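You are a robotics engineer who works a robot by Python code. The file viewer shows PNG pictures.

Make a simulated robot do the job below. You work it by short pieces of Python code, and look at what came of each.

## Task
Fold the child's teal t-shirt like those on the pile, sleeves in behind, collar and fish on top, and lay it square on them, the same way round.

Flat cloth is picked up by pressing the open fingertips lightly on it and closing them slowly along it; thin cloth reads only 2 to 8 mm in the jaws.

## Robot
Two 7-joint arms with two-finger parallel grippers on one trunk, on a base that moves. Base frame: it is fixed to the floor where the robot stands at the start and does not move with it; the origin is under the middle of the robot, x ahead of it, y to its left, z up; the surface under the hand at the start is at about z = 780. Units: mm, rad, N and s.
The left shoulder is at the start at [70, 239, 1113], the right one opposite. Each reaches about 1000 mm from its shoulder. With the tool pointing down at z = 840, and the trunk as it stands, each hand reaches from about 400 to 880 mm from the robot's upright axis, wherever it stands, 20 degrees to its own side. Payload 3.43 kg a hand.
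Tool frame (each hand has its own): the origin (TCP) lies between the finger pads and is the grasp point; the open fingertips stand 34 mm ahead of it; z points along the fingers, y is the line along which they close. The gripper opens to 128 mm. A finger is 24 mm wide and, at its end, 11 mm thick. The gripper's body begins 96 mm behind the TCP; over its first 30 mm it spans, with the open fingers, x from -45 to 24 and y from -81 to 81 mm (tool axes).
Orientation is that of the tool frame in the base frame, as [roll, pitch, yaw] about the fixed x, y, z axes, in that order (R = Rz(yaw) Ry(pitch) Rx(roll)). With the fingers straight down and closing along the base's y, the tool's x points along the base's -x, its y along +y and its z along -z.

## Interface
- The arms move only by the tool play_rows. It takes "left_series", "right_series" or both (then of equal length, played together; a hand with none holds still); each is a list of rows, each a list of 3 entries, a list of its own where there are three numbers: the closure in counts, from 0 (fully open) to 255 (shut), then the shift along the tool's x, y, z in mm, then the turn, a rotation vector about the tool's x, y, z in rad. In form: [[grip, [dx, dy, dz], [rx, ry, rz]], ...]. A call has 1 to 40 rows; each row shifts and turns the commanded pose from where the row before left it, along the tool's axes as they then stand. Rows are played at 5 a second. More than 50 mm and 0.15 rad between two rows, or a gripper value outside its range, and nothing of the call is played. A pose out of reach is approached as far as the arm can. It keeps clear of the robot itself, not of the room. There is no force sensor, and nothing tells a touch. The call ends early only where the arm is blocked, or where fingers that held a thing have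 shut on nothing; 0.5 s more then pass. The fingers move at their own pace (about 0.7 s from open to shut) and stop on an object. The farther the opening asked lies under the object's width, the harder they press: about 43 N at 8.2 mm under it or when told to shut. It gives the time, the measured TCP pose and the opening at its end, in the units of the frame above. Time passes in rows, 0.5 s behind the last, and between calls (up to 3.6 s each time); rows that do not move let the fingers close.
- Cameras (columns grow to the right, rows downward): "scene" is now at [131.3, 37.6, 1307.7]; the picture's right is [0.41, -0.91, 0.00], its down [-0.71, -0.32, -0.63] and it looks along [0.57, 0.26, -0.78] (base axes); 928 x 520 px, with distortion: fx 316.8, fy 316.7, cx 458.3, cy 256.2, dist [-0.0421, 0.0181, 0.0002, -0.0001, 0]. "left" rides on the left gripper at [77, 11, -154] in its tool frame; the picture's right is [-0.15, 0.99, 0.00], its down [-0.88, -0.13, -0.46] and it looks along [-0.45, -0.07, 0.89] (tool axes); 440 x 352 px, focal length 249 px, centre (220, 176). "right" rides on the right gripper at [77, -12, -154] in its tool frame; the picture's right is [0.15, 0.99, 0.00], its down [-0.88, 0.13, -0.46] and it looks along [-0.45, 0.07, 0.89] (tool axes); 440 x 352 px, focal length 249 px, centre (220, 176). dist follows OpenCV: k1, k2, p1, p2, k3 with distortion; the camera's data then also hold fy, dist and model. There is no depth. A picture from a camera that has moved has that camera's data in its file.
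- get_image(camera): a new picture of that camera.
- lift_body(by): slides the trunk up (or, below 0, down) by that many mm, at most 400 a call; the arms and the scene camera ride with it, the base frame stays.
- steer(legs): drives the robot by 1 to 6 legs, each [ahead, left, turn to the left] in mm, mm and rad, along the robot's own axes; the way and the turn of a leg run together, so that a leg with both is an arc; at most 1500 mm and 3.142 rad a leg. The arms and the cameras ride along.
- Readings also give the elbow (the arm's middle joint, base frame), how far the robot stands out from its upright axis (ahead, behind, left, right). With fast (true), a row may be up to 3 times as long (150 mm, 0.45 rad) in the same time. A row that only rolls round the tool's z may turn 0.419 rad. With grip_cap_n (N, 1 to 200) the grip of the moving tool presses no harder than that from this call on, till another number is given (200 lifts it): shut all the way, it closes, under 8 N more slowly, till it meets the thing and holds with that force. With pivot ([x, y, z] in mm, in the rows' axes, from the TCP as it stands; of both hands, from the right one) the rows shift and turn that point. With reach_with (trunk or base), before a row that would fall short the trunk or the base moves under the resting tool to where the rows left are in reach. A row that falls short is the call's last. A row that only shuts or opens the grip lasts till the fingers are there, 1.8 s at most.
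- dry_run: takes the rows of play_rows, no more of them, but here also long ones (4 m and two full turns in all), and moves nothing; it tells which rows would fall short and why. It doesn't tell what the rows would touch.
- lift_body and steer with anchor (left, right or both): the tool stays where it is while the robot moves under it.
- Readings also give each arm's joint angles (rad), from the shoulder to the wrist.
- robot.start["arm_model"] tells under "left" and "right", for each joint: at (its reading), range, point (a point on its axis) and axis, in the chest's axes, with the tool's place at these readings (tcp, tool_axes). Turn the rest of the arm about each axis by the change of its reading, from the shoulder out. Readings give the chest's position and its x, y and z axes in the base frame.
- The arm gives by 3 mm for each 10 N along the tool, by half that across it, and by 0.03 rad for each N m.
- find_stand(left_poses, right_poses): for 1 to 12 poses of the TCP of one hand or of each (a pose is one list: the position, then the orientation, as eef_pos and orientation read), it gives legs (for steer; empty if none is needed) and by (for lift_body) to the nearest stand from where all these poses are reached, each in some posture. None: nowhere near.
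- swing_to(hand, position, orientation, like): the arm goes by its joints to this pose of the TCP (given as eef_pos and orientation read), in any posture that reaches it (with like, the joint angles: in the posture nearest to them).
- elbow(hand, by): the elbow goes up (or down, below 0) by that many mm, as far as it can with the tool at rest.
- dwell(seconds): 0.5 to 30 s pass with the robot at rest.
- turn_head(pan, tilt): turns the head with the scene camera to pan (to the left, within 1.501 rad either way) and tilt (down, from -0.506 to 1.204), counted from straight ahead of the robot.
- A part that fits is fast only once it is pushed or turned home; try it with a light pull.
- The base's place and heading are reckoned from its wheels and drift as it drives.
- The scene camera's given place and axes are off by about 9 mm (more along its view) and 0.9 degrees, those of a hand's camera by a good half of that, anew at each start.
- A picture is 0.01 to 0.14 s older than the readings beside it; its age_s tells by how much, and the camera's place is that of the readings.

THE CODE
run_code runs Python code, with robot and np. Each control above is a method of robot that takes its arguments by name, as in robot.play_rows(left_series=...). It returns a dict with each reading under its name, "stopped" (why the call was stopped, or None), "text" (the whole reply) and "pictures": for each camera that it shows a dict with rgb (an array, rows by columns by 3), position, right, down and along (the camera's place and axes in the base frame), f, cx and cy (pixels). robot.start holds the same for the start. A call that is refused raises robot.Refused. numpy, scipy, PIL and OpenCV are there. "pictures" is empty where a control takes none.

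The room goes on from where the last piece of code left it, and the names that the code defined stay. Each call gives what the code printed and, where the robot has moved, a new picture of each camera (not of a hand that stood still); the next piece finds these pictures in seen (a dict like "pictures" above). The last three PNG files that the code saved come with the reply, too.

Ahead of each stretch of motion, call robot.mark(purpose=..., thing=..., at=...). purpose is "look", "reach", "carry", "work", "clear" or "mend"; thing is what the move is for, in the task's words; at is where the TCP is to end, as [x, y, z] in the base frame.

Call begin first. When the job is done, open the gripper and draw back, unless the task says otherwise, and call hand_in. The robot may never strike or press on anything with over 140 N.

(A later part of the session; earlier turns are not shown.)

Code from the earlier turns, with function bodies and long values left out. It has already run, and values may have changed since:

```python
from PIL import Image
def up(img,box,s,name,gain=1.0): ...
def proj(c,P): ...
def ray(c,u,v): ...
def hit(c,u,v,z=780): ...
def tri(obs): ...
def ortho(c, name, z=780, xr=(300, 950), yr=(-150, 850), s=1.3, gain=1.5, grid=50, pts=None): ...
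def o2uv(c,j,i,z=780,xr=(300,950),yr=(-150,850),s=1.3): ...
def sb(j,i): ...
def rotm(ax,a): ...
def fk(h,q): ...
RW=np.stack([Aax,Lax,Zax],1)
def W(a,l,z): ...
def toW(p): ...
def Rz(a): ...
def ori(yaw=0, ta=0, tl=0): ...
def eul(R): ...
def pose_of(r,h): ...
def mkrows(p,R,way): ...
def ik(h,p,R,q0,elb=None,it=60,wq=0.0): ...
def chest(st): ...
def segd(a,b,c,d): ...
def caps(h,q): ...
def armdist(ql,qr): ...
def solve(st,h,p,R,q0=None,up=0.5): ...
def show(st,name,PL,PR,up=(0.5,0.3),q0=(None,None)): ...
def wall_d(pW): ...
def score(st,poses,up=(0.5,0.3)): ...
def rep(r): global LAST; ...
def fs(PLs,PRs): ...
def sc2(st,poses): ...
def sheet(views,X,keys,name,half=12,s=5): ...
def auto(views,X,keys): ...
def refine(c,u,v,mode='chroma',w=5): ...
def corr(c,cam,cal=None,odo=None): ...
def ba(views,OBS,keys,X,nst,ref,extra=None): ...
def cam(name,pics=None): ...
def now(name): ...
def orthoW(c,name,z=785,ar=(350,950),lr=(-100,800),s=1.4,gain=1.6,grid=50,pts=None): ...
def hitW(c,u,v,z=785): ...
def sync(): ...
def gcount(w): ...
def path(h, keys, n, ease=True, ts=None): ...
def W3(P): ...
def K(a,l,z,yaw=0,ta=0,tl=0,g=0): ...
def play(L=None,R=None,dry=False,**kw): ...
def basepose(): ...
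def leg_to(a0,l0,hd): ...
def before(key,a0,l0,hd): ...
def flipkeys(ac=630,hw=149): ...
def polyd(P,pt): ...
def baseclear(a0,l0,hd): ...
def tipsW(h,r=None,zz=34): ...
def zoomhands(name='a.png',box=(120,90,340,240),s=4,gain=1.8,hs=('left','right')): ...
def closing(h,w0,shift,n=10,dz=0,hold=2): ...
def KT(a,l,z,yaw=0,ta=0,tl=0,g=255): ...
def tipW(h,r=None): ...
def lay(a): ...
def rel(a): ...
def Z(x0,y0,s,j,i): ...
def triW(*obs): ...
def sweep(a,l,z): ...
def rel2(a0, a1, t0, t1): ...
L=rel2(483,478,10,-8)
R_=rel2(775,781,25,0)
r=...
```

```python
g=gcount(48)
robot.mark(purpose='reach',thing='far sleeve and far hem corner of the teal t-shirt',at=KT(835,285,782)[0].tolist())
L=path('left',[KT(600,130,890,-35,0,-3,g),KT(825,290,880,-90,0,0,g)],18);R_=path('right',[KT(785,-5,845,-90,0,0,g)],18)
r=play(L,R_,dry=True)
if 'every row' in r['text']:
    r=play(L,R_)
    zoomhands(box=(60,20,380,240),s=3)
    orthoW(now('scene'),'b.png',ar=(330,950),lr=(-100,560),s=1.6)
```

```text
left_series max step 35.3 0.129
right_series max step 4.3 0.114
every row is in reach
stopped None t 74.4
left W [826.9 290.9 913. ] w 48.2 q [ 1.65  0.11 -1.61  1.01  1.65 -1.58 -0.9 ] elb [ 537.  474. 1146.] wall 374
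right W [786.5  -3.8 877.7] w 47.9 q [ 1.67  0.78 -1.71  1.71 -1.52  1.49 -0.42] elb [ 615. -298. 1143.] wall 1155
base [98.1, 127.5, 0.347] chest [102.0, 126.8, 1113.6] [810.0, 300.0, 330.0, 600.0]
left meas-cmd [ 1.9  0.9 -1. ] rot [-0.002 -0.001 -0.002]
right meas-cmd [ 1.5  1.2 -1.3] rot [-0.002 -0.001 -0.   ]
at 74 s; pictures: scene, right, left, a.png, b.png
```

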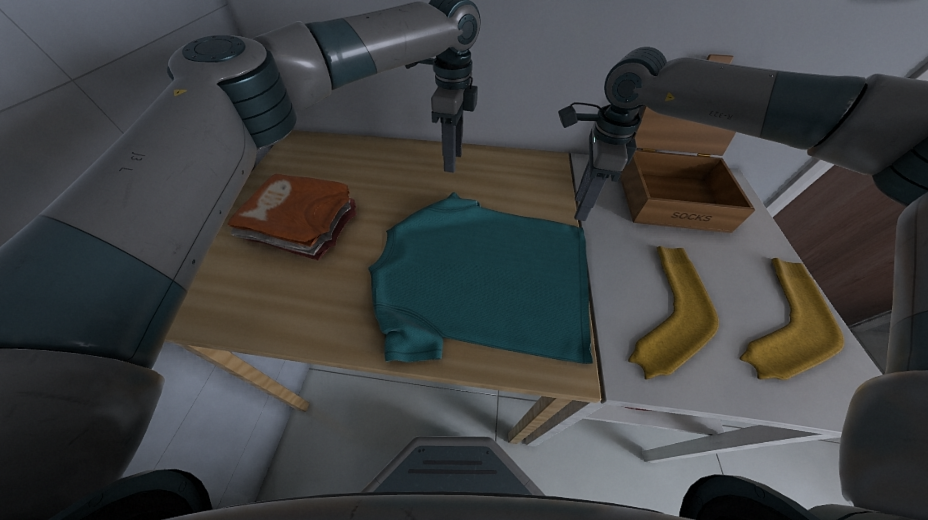

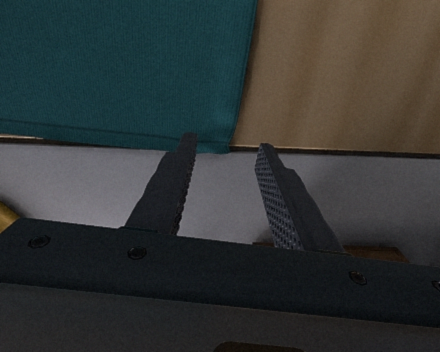

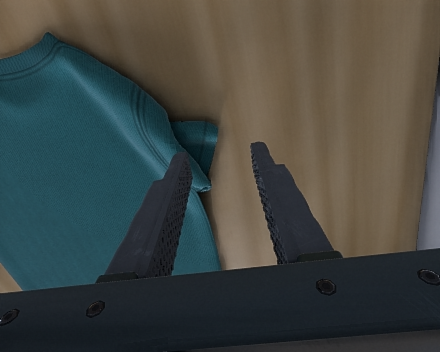

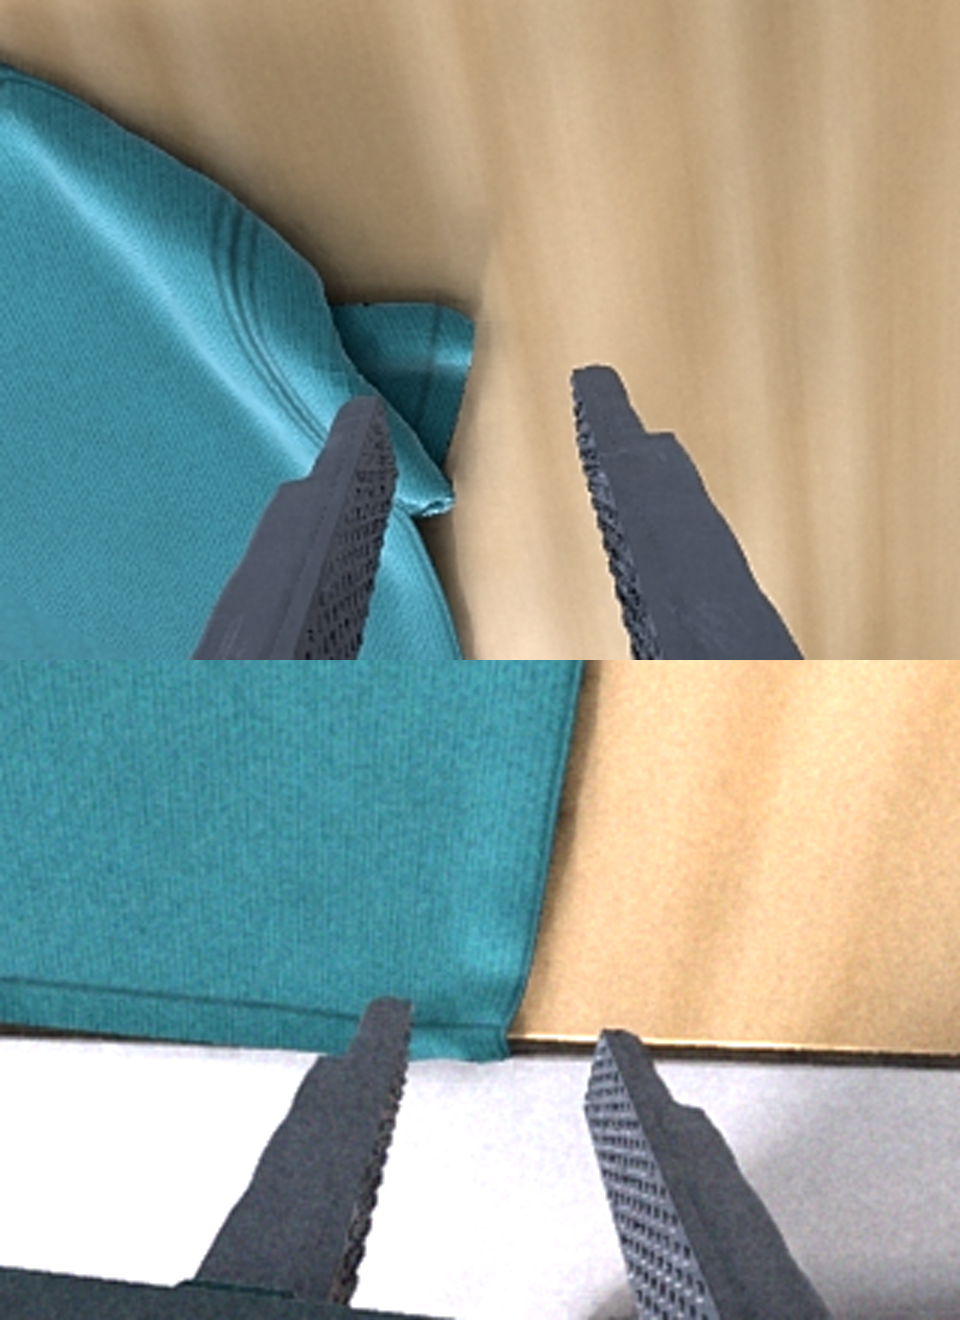

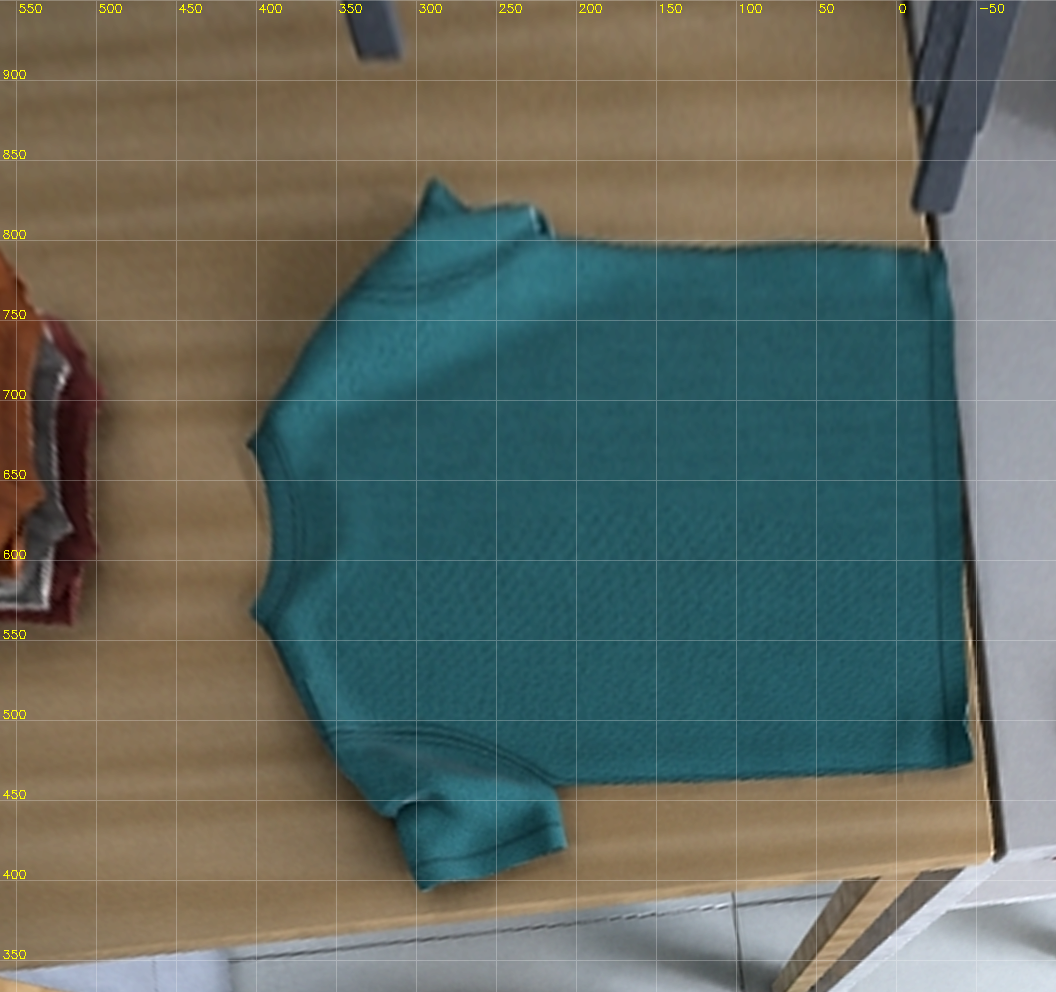

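```python
cs=now('scene');cl=now('left');cr=now('right')
up(cl['rgb'],(130,70,250,210),7,'a.png',2)
up(cs['rgb'],(410,180,500,230),11,'b.png',2.4)
print('tip',triW((cl,60+474/3,20+322/3),(cs,454.5,192.5)))
print('lo corner',triW((cl,60+453/3,20+502/3),(cs,478,200)))
o=[orthoW(cl,None,z=787,ar=(720,880),lr=(180,400),s=3,grid=20,gain=1.8),orthoW(cr,None,z=785,ar=(720,880),lr=(-80,140),s=3,grid=20,gain=2.4)]
Image.fromarray(np.hstack(o)).save('c.png')
```

```text
tip (array([826. , 288.9, 790.8]), [array([2.4, 3.7]), array([-1.9,  0.6])])
lo corner (array([805.6, 222.3, 800.1]), [array([0.8, 1.1]), array([-0.6,  0.3])])
at 74 s; pictures: a.png, b.png, c.png
```

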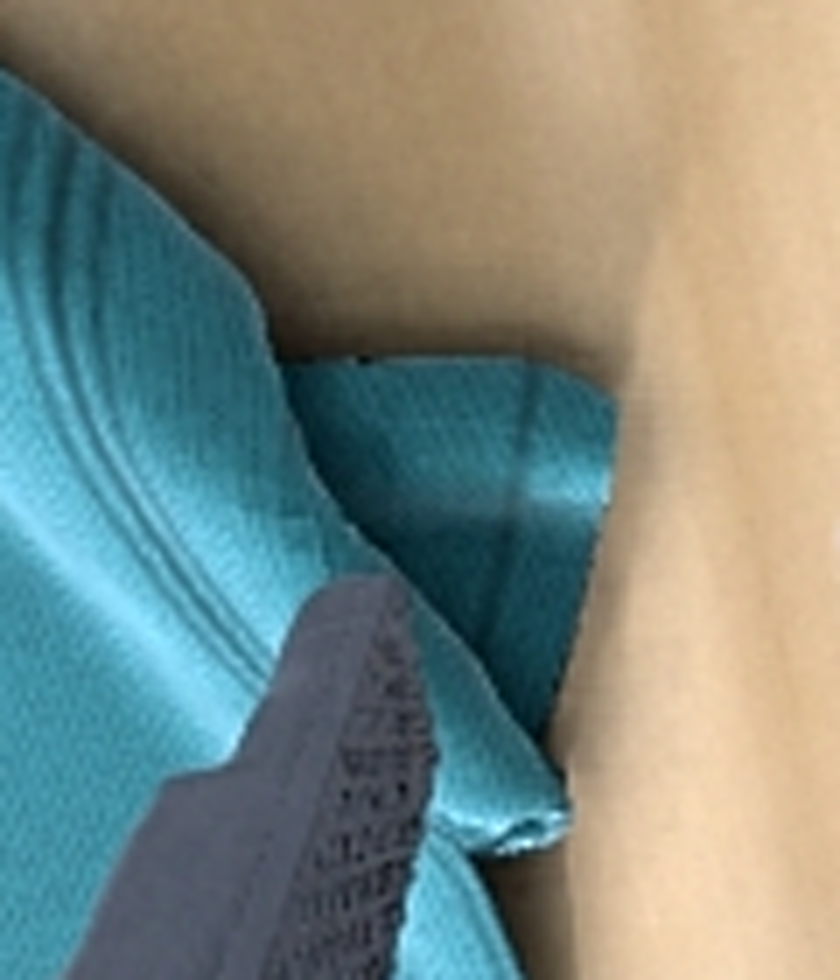

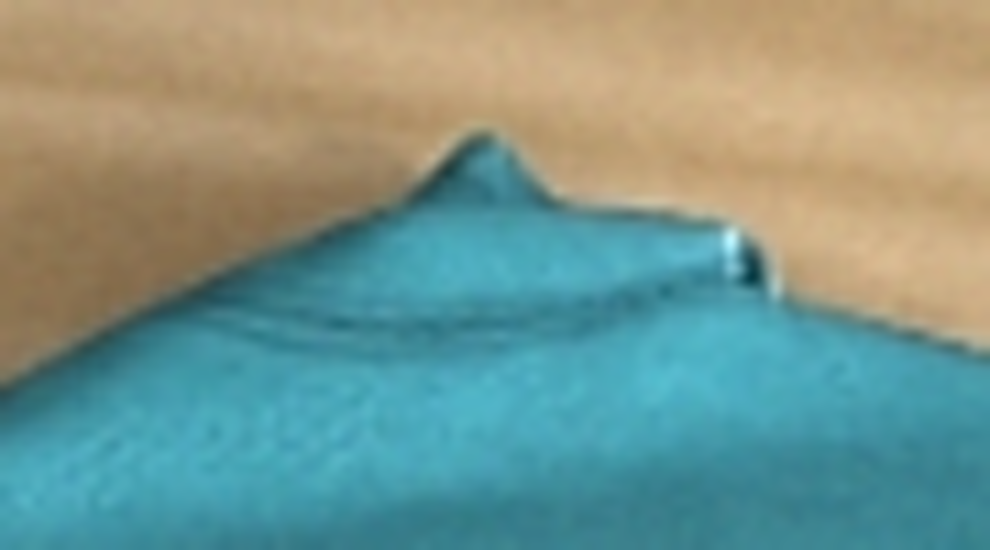

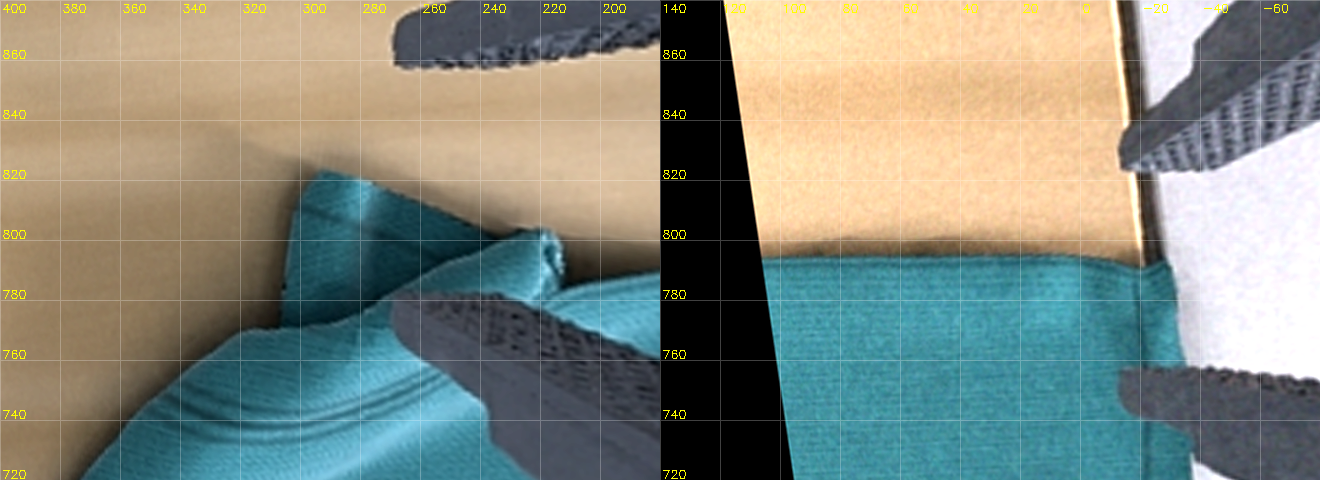

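```python
gl=gcount(36);gr=gcount(40)
L=path('left',[KT(814,288,820,-100,0,0,gl),KT(814,288,779.5,-100,0,0,gl)],9);R_=path('right',[KT(781,2,810,-90,0,0,gr),KT(781,2,779.5,-90,0,0,gr)],9)
r=play(L,R_)
zoomhands(box=(140,70,300,200),s=5,gain=2)
```

```text
stopped None t 76.6
left W [815.6 288.6 815.6] w 36.0 q [ 1.53  0.12 -1.68  1.06  1.59 -1.44 -1.04] elb [ 536.  482. 1095.] wall 367
right W [782.8   3.3 816.2] w 40.3 q [ 1.57  0.76 -1.74  1.69 -1.59  1.4  -0.4 ] elb [ 620. -290. 1112.] wall 1148
base [98.1, 127.5, 0.347] chest [100.6, 126.5, 1116.5] [800.0, 300.0, 340.0, 590.0]
left meas-cmd [1.6 0.6 2.1] rot [-0.003  0.002  0.001]
right meas-cmd [1.8 1.3 2.7] rot [ 0.002  0.004 -0.   ]
at 77 s; pictures: scene, right, left, a.png
```

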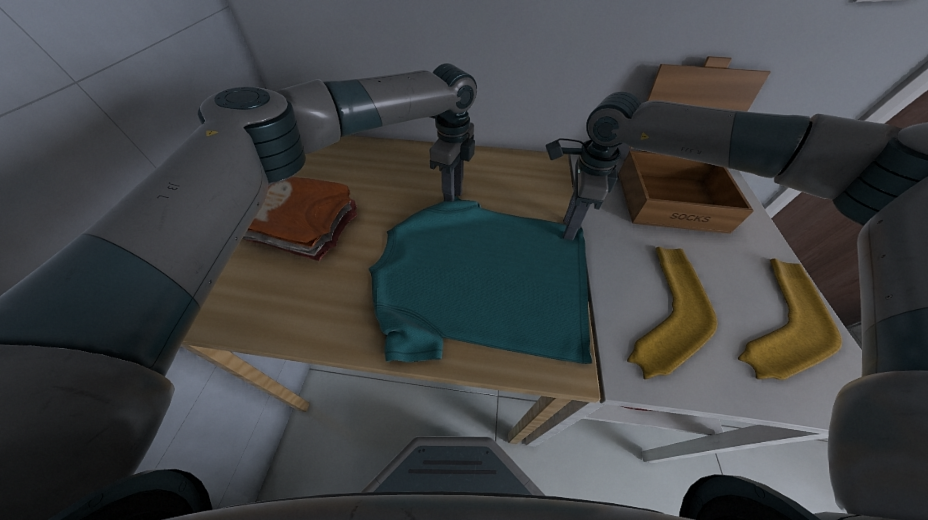

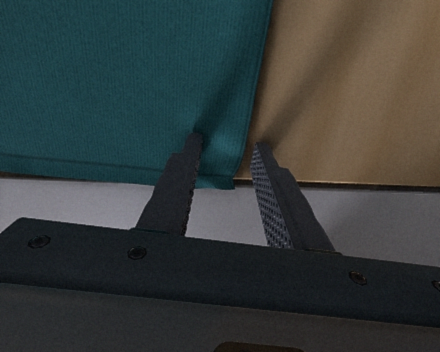

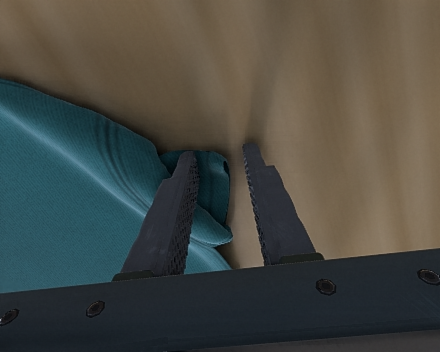

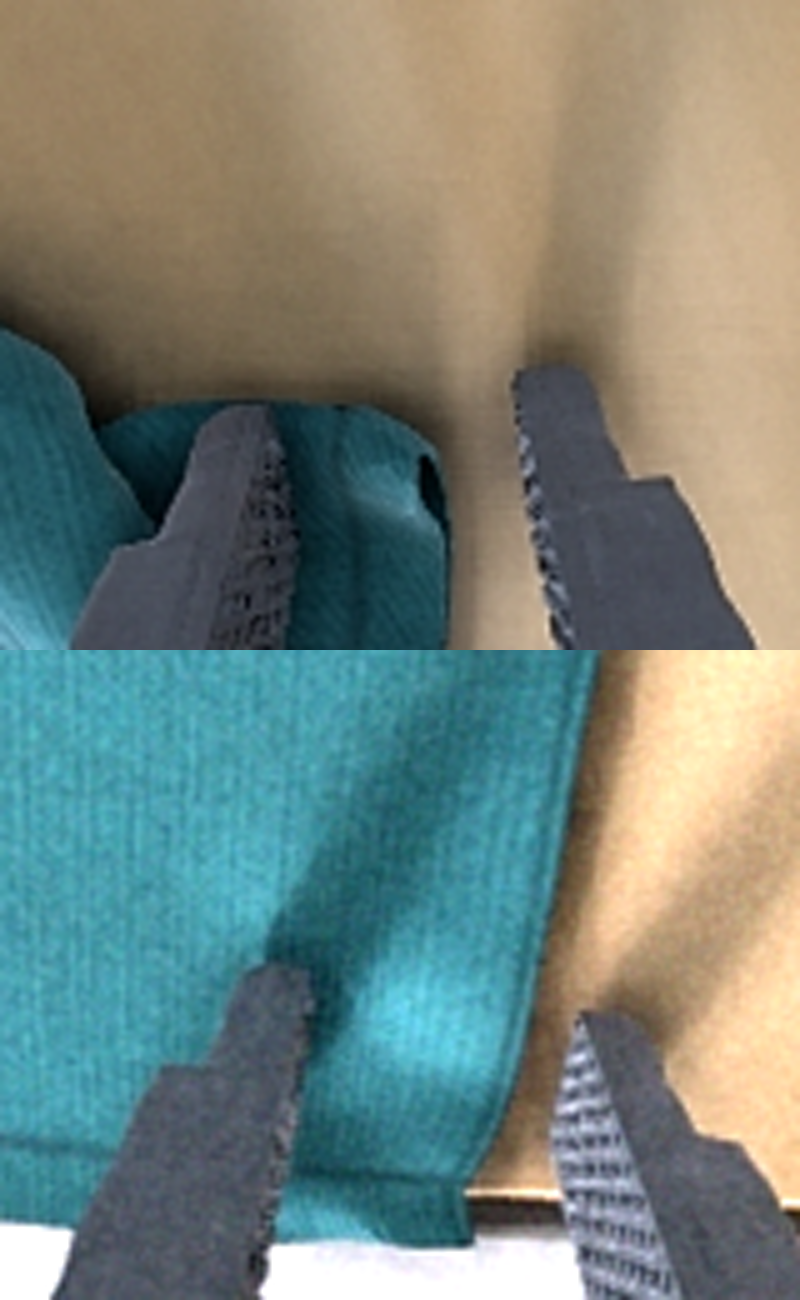

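```python
r=play(closing('left',36,(-12,2),n=6),closing('right',40,(-15,0),n=6))
zoomhands(box=(140,70,300,200),s=5,gain=2)
```

```text
stopped None t 78.5
left W [804.6 290.3 815.7] w 3.0 q [ 1.53  0.15 -1.68  1.13  1.58 -1.44 -1.  ] elb [ 532.  493. 1095.] wall 355
right W [769.    3.5 816.3] w 3.3 q [ 1.57  0.78 -1.74  1.75 -1.61  1.4  -0.36] elb [ 617. -297. 1111.] wall 1154
base [98.2, 127.5, 0.347] chest [100.7, 126.6, 1116.1] [780.0, 300.0, 350.0, 600.0]
left meas-cmd [2.6 0.3 2.2] rot [ 0.002 -0.002  0.   ]
right meas-cmd [3.  1.5 2.8] rot [ 0.006 -0.006  0.003]
at 79 s; pictures: scene, right, left, a.png
```

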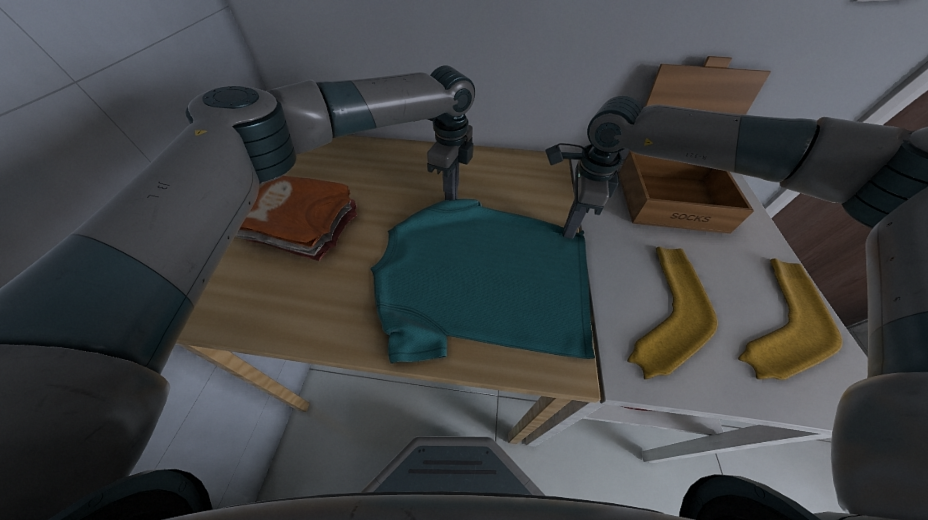

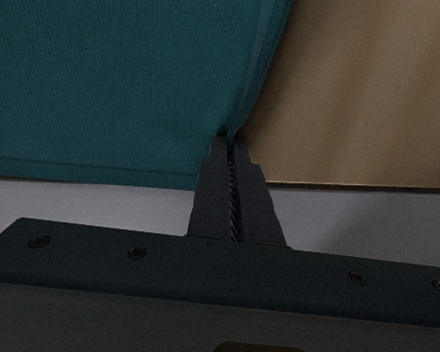

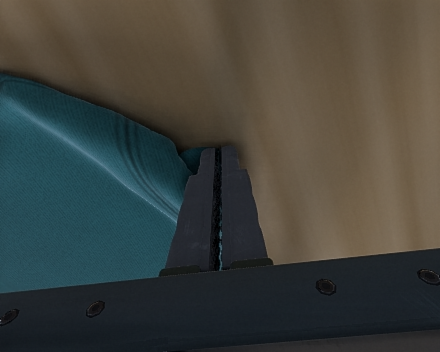

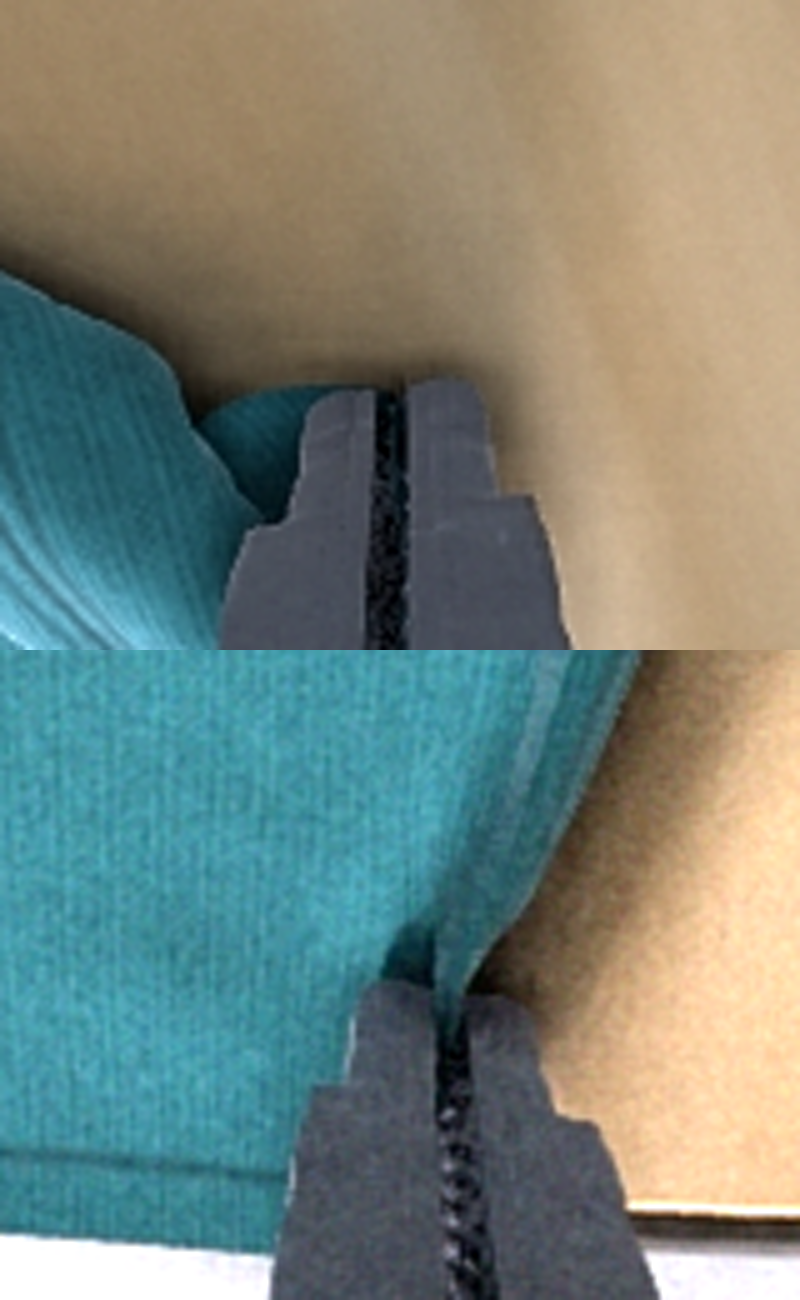

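```python
robot.mark(purpose='work',thing='draw out the far sleeve and fold the far side in',at=KT(570,320,795,-90)[0].tolist())
L=path('left',[KT(820,295,795,-103,3),KT(868,326,803,-110,14)],12);R_=path('right',[KT(767,6,788,-90),KT(774,27,790,-90)],12)
r=play(L,R_,dry=True)
if 'every row' in r['text']:
    r=play(L,R_)
    zoomhands(box=(0,20,320,240),s=3)
    orthoW(now('scene'),'b.png',ar=(330,950),lr=(-100,560),s=1.6)
```

```text
left_series max step 7.7 0.035
right_series max step 3.4 0.0
every row is in reach
stopped None t 81.5
left W [861.6 327.2 834.6] w 3.0 q [ 1.56  0.22 -1.7   1.15  1.45 -1.26 -1.18] elb [ 524.  519. 1107.] wall 328
right W [775.9  27.5 822.7] w 3.6 q [ 1.59  0.72 -1.74  1.71 -1.58  1.41 -0.35] elb [ 627. -275. 1115.] wall 1133
base [98.1, 127.5, 0.347] chest [101.8, 126.9, 1113.2] [820.0, 300.0, 380.0, 580.0]
left meas-cmd [ 1.8  1.2 -1.4] rot [0.001 0.001 0.001]
right meas-cmd [ 1.9  0.5 -1.3] rot [0.004 0.    0.002]
at 82 s; pictures: scene, right, left, a.png, b.png
```

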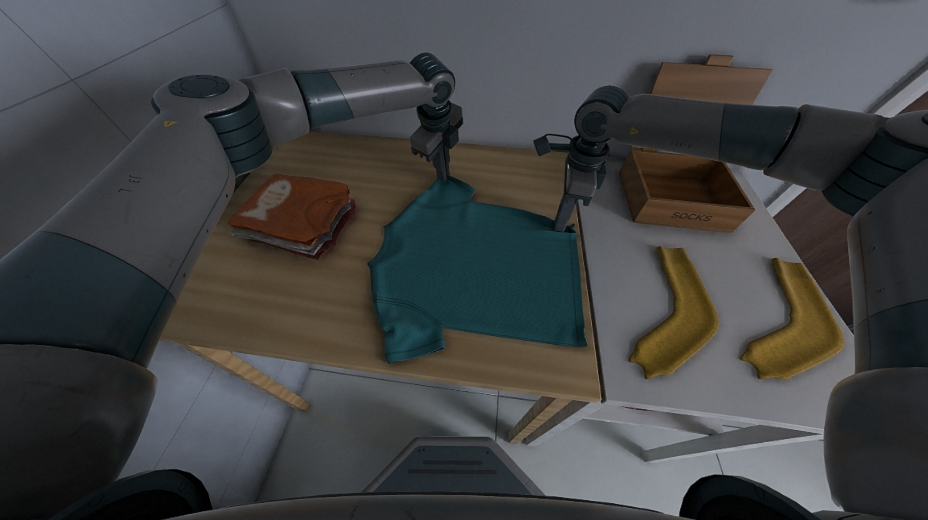

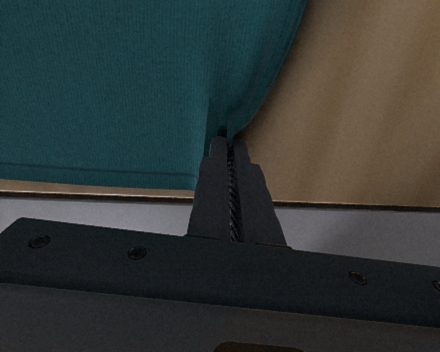

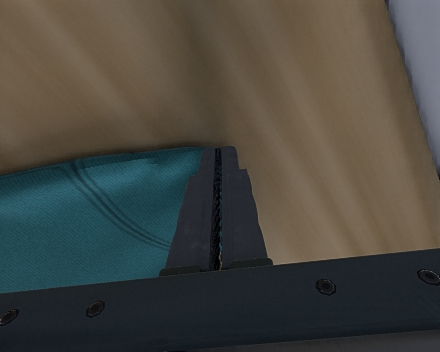

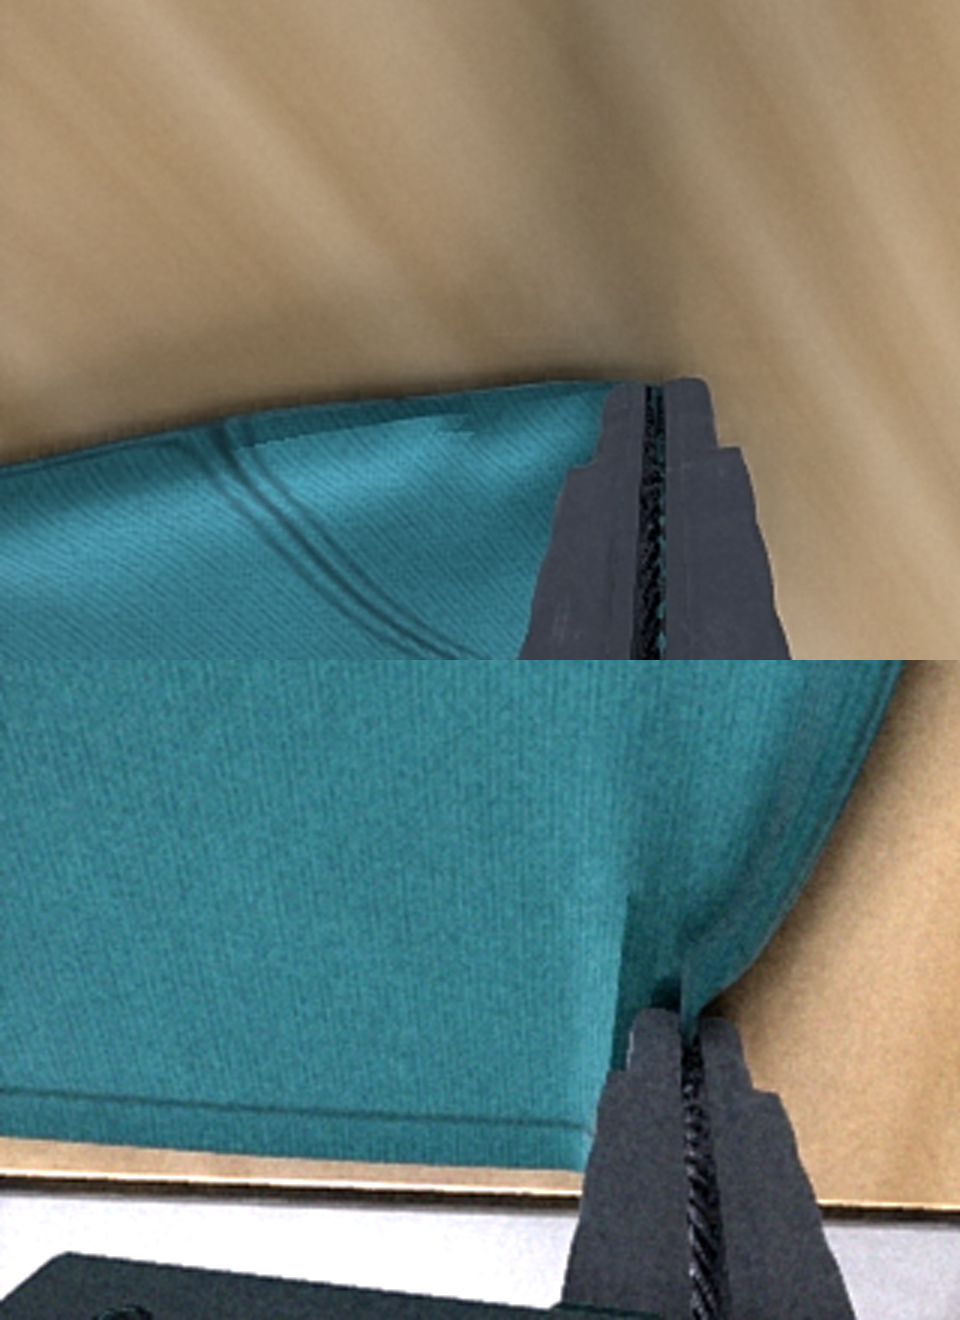

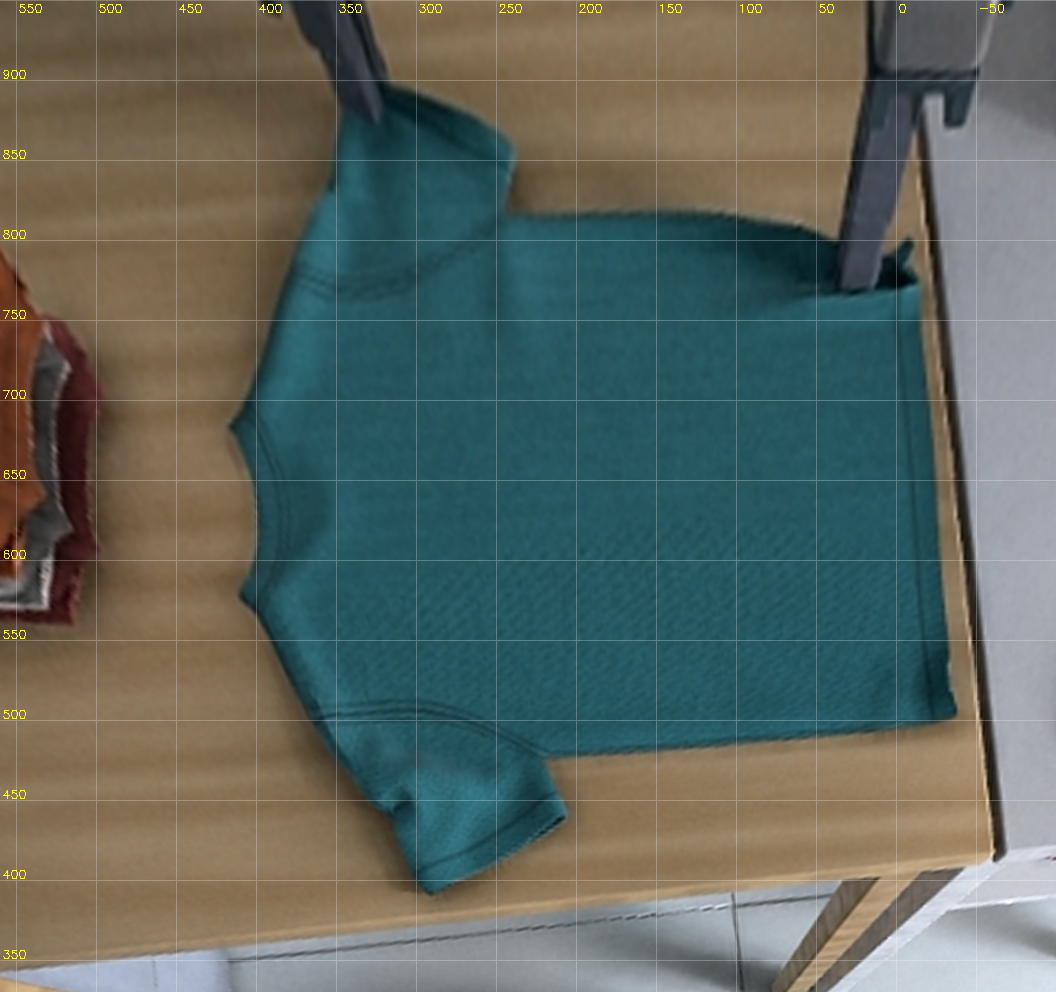

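```python
SH={'H':np.array([665.,-24.]),'ang':4.5}
def SV(v,u):
    t=np.radians(SH['ang']);return SH['H']+v*np.array([np.cos(t),np.sin(t)])+u*np.array([-np.sin(t),np.cos(t)])
def KS(v,u,z,yaw=0,tv=0,tu=0,g=255):
    R=Rz(np.radians(SH['ang']))@ori(yaw,tv,tu);a,l=SV(v,u);return (W(a,l,z)-34*R[:,2],R,g)
def orthoS(c,name,z=786,vr=(-290,290),ur=(-40,490),s=1.7,gain=1.7,grid=30):
    t=np.radians(SH['ang']);M=RW@Rz(t);o=W(*SH['H'],0);d=dict(c);d['position']=(c['position']-o)@M
    for k in('right','down','along'): d[k]=c[k]@M
    return ortho(d,name,z,vr,ur,s,gain,grid)
ts=[0,.25,.5,.75,1]
L=path('left',[KS(188,335,882,-103,10,6),KS(89,336,917,-90,10,14),KS(-10,336,880,-73,22,20),KS(-51,335,800,-58,33,22)],24,ts=ts)
R_=path('right',[KS(112,41,817,-90,0),KS(89,40,828,-90,8),KS(60,40,818,-90,22),KS(46,40,798,-90,35)],24,ts=ts)
r=play(L,R_,dry=True)
if 'every row' in r['text']:
    r=play(L,R_)
    zoomhands(box=(60,0,420,240),s=2.7)
    orthoS(now('scene'),'b.png')
```

```text
left_series max step 26.8 0.077
right_series max step 9.1 0.053
every row is in reach
stopped None t 86.8
left W [572.1 294.8 825.7] w 3.0 q [ 1.66  0.2  -2.01  2.33  0.96 -1.78  0.91] elb [ 526.  514. 1139.] wall 333
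right W [689.7  19.  825. ] w 3.3 q [ 1.54  0.83 -1.87  2.4  -2.43  1.51  0.26] elb [ 604. -318. 1095.] wall 1174
base [98.1, 127.5, 0.347] chest [100.8, 126.6, 1114.0] [570.0, 300.0, 380.0, 610.0]
left meas-cmd [ 1.9  1.  -0.7] rot [ 0.     0.001 -0.001]
right meas-cmd [ 1.4  1.  -0.9] rot [0.001 0.004 0.001]
at 87 s; pictures: scene, right, left, a.png, b.png
```

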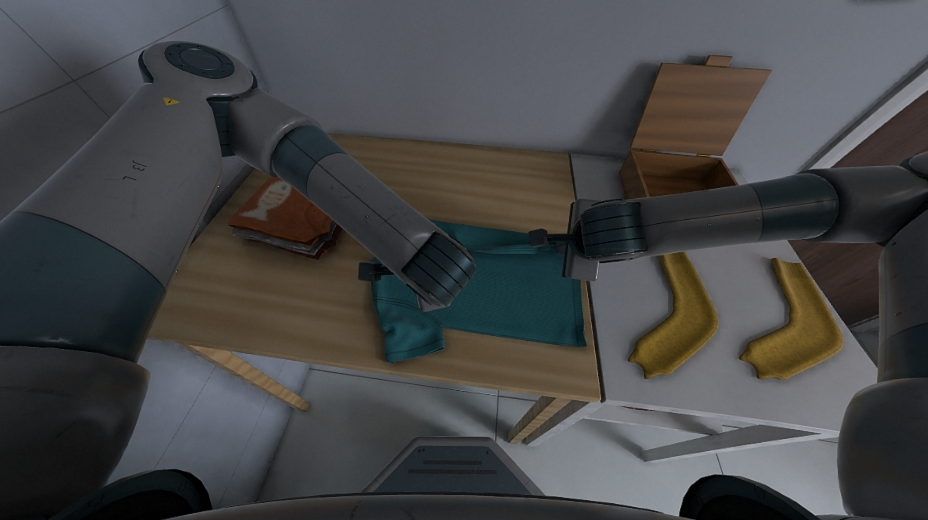

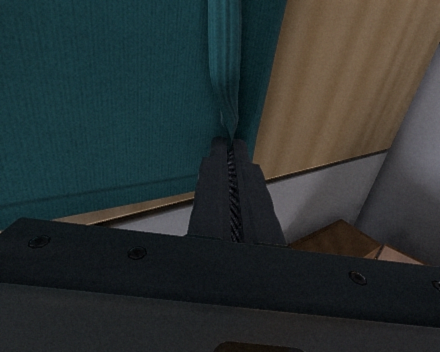

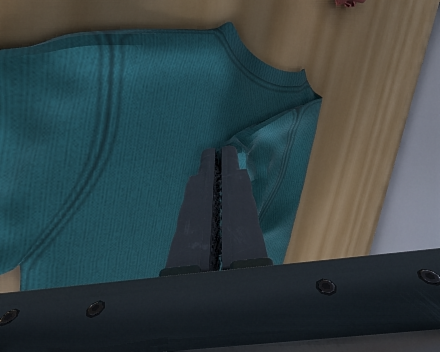

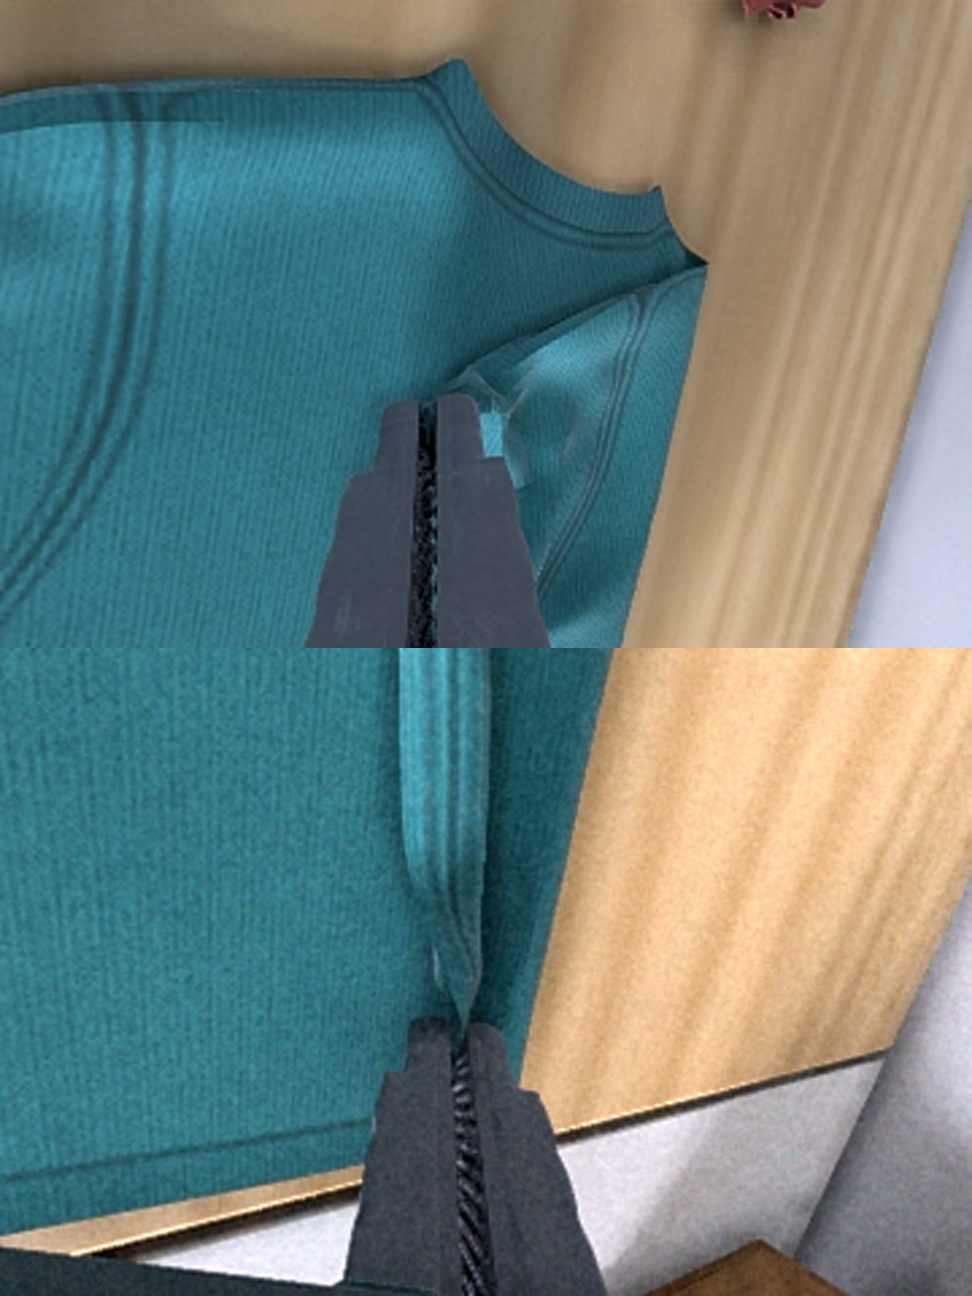

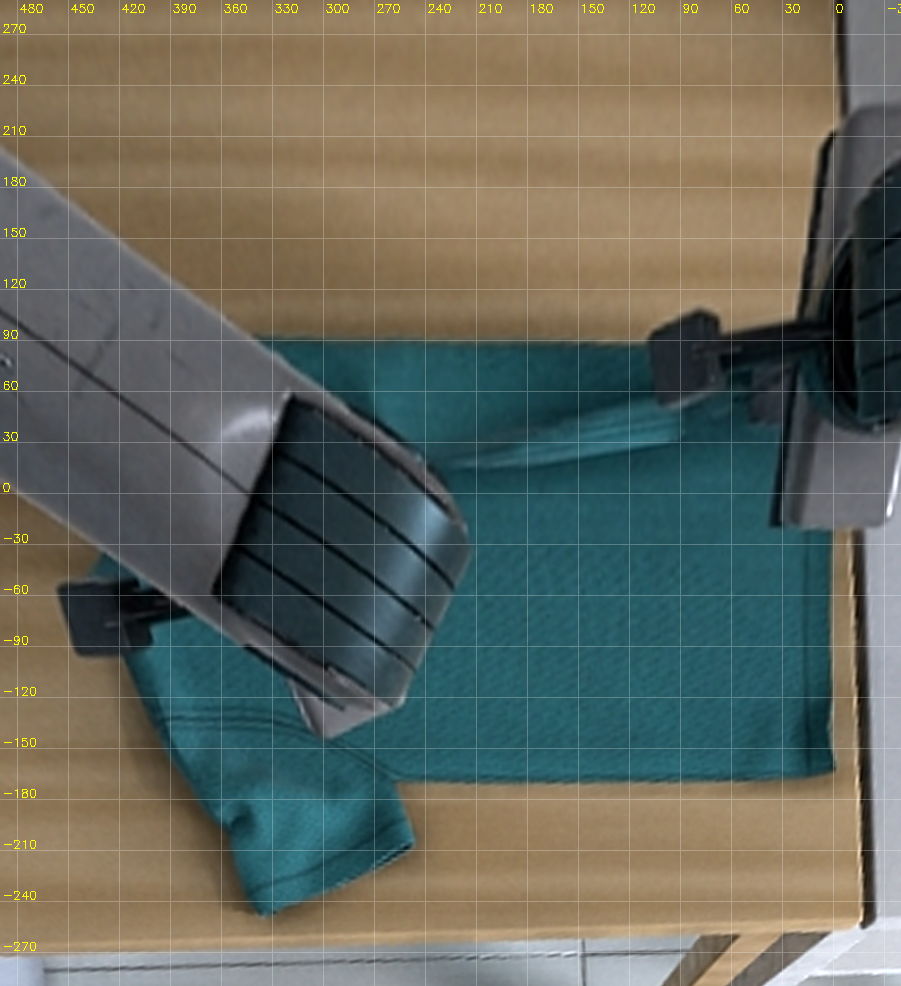

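```python
cs=now('scene');cl=now('left');cr=now('right')
o=[orthoS(cl,None,z=788,vr=(-180,150),ur=(200,490),s=2.4,gain=1.8),orthoS(cr,None,z=788,vr=(-180,150),ur=(-40,250),s=2.4,gain=2.5)]
Image.fromarray(np.hstack(o)).save('a.png')
```

```text
at 87 s; pictures: a.png
```

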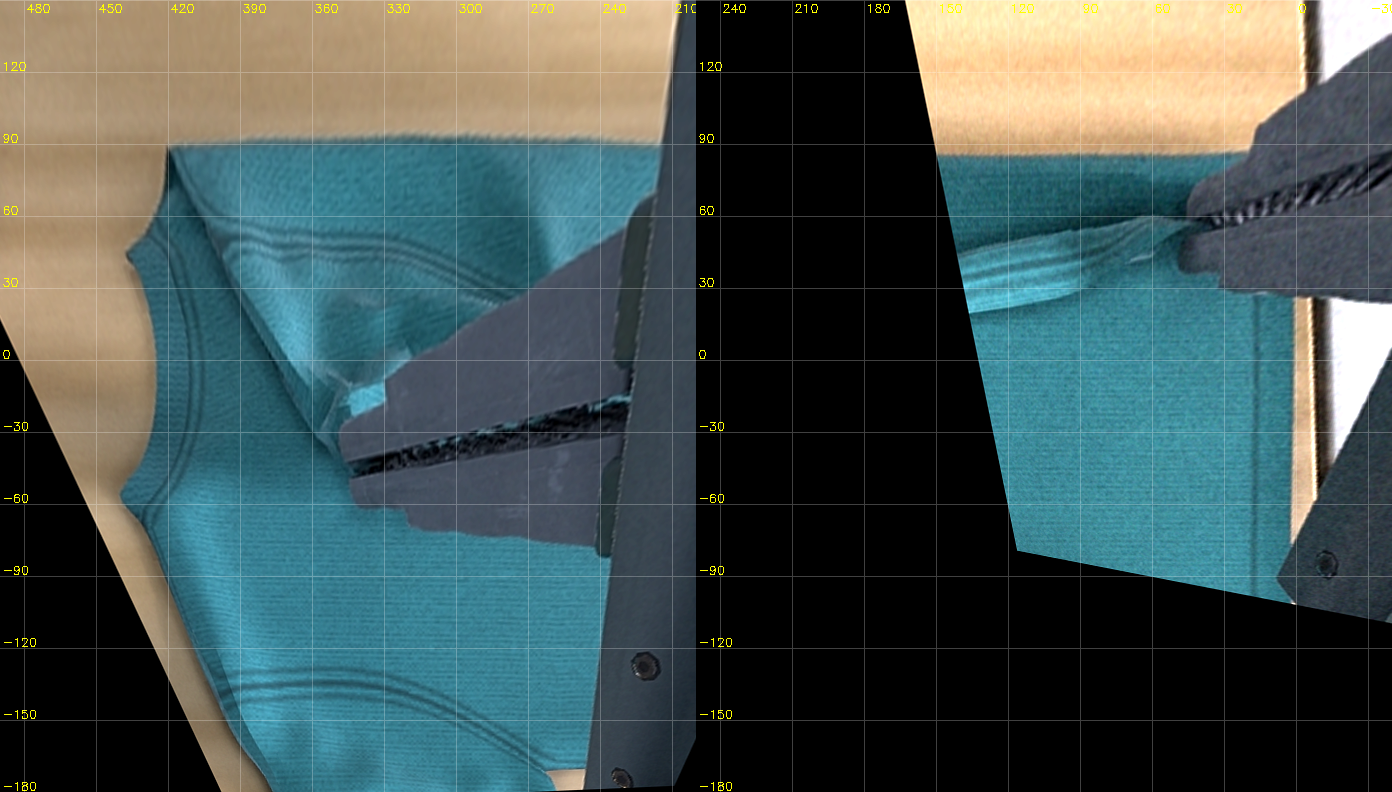

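```python
r=play([KS(-57,335,799,-58,33,22),KS(-61,335,799,-58,33,22)],[KS(46,40,798,-90,35)]*2)
robot.mark(purpose='clear',thing='far side of the teal t-shirt',at=KS(-110,320,860)[0].tolist())
L=[KS(-62,334,801,-58,33,22,gcount(14)),KS(-64,333,804,-58,33,22,gcount(26)),KS(-70,330,806,-58,33,22,gcount(30)),KS(-82,325,809,-58,30,20,gcount(30)),KS(-96,320,816,-58,27,18,gcount(30)),KS(-108,318,835,-58,23,15,gcount(30)),KS(-118,318,860,-58,18,12,gcount(30))]
R_=[KS(45,40,800,-90,35,0,gcount(14)),KS(42,40,802,-90,33,0,gcount(26)),KS(34,40,802,-90,28,0,gcount(30)),KS(20,40,801,-90,22,0,gcount(30)),KS(4,40,802,-90,16,0,gcount(30)),KS(-12,40,820,-90,10,0,gcount(30)),KS(-25,40,850,-90,4,0,gcount(30))]
r=play(L,R_)
zoomhands(box=(60,0,420,240),s=2.7)
orthoS(now('scene'),'b.png')
```

```text
stopped None t 87.7
left W [561.8 293.7 824.8] w 3.0 q [ 1.68  0.18 -2.04  2.36  0.96 -1.77  0.96] elb [ 528.  506. 1146.] wall 342
right W [689.7  18.7 825.2] w 3.3 q [ 1.54  0.83 -1.87  2.4  -2.43  1.51  0.26] elb [ 604. -318. 1095.] wall 1174
base [98.1, 127.5, 0.347] chest [100.8, 126.3, 1114.0] [570.0, 300.0, 370.0, 610.0]
left meas-cmd [ 1.5  0.6 -0.6] rot [ 0.002  0.001 -0.003]
right meas-cmd [ 1.4  0.7 -0.7] rot [0.001 0.004 0.001]
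stopped None t 89.6
left W [513.6 276.5 890.6] w 30.0 q [ 1.81  0.28 -1.82  2.41  1.37 -1.59  0.93] elb [ 503.  543. 1207.] wall 302
right W [636.4  14.8 882.9] w 30.4 q [ 1.7   0.85 -1.71  2.24 -1.6   1.48 -0.02] elb [ 600. -324. 1150.] wall 1180
base [98.1, 127.5, 0.347] chest [100.9, 126.5, 1114.1] [560.0, 300.0, 410.0, 610.0]
left meas-cmd [ 1.2  0.3 -1. ] rot [-0.003 -0.003  0.   ]
right meas-cmd [ 1.9  1.1 -1. ] rot [0.004 0.003 0.   ]
at 90 s; pictures: scene, right, left, a.png, b.png
```

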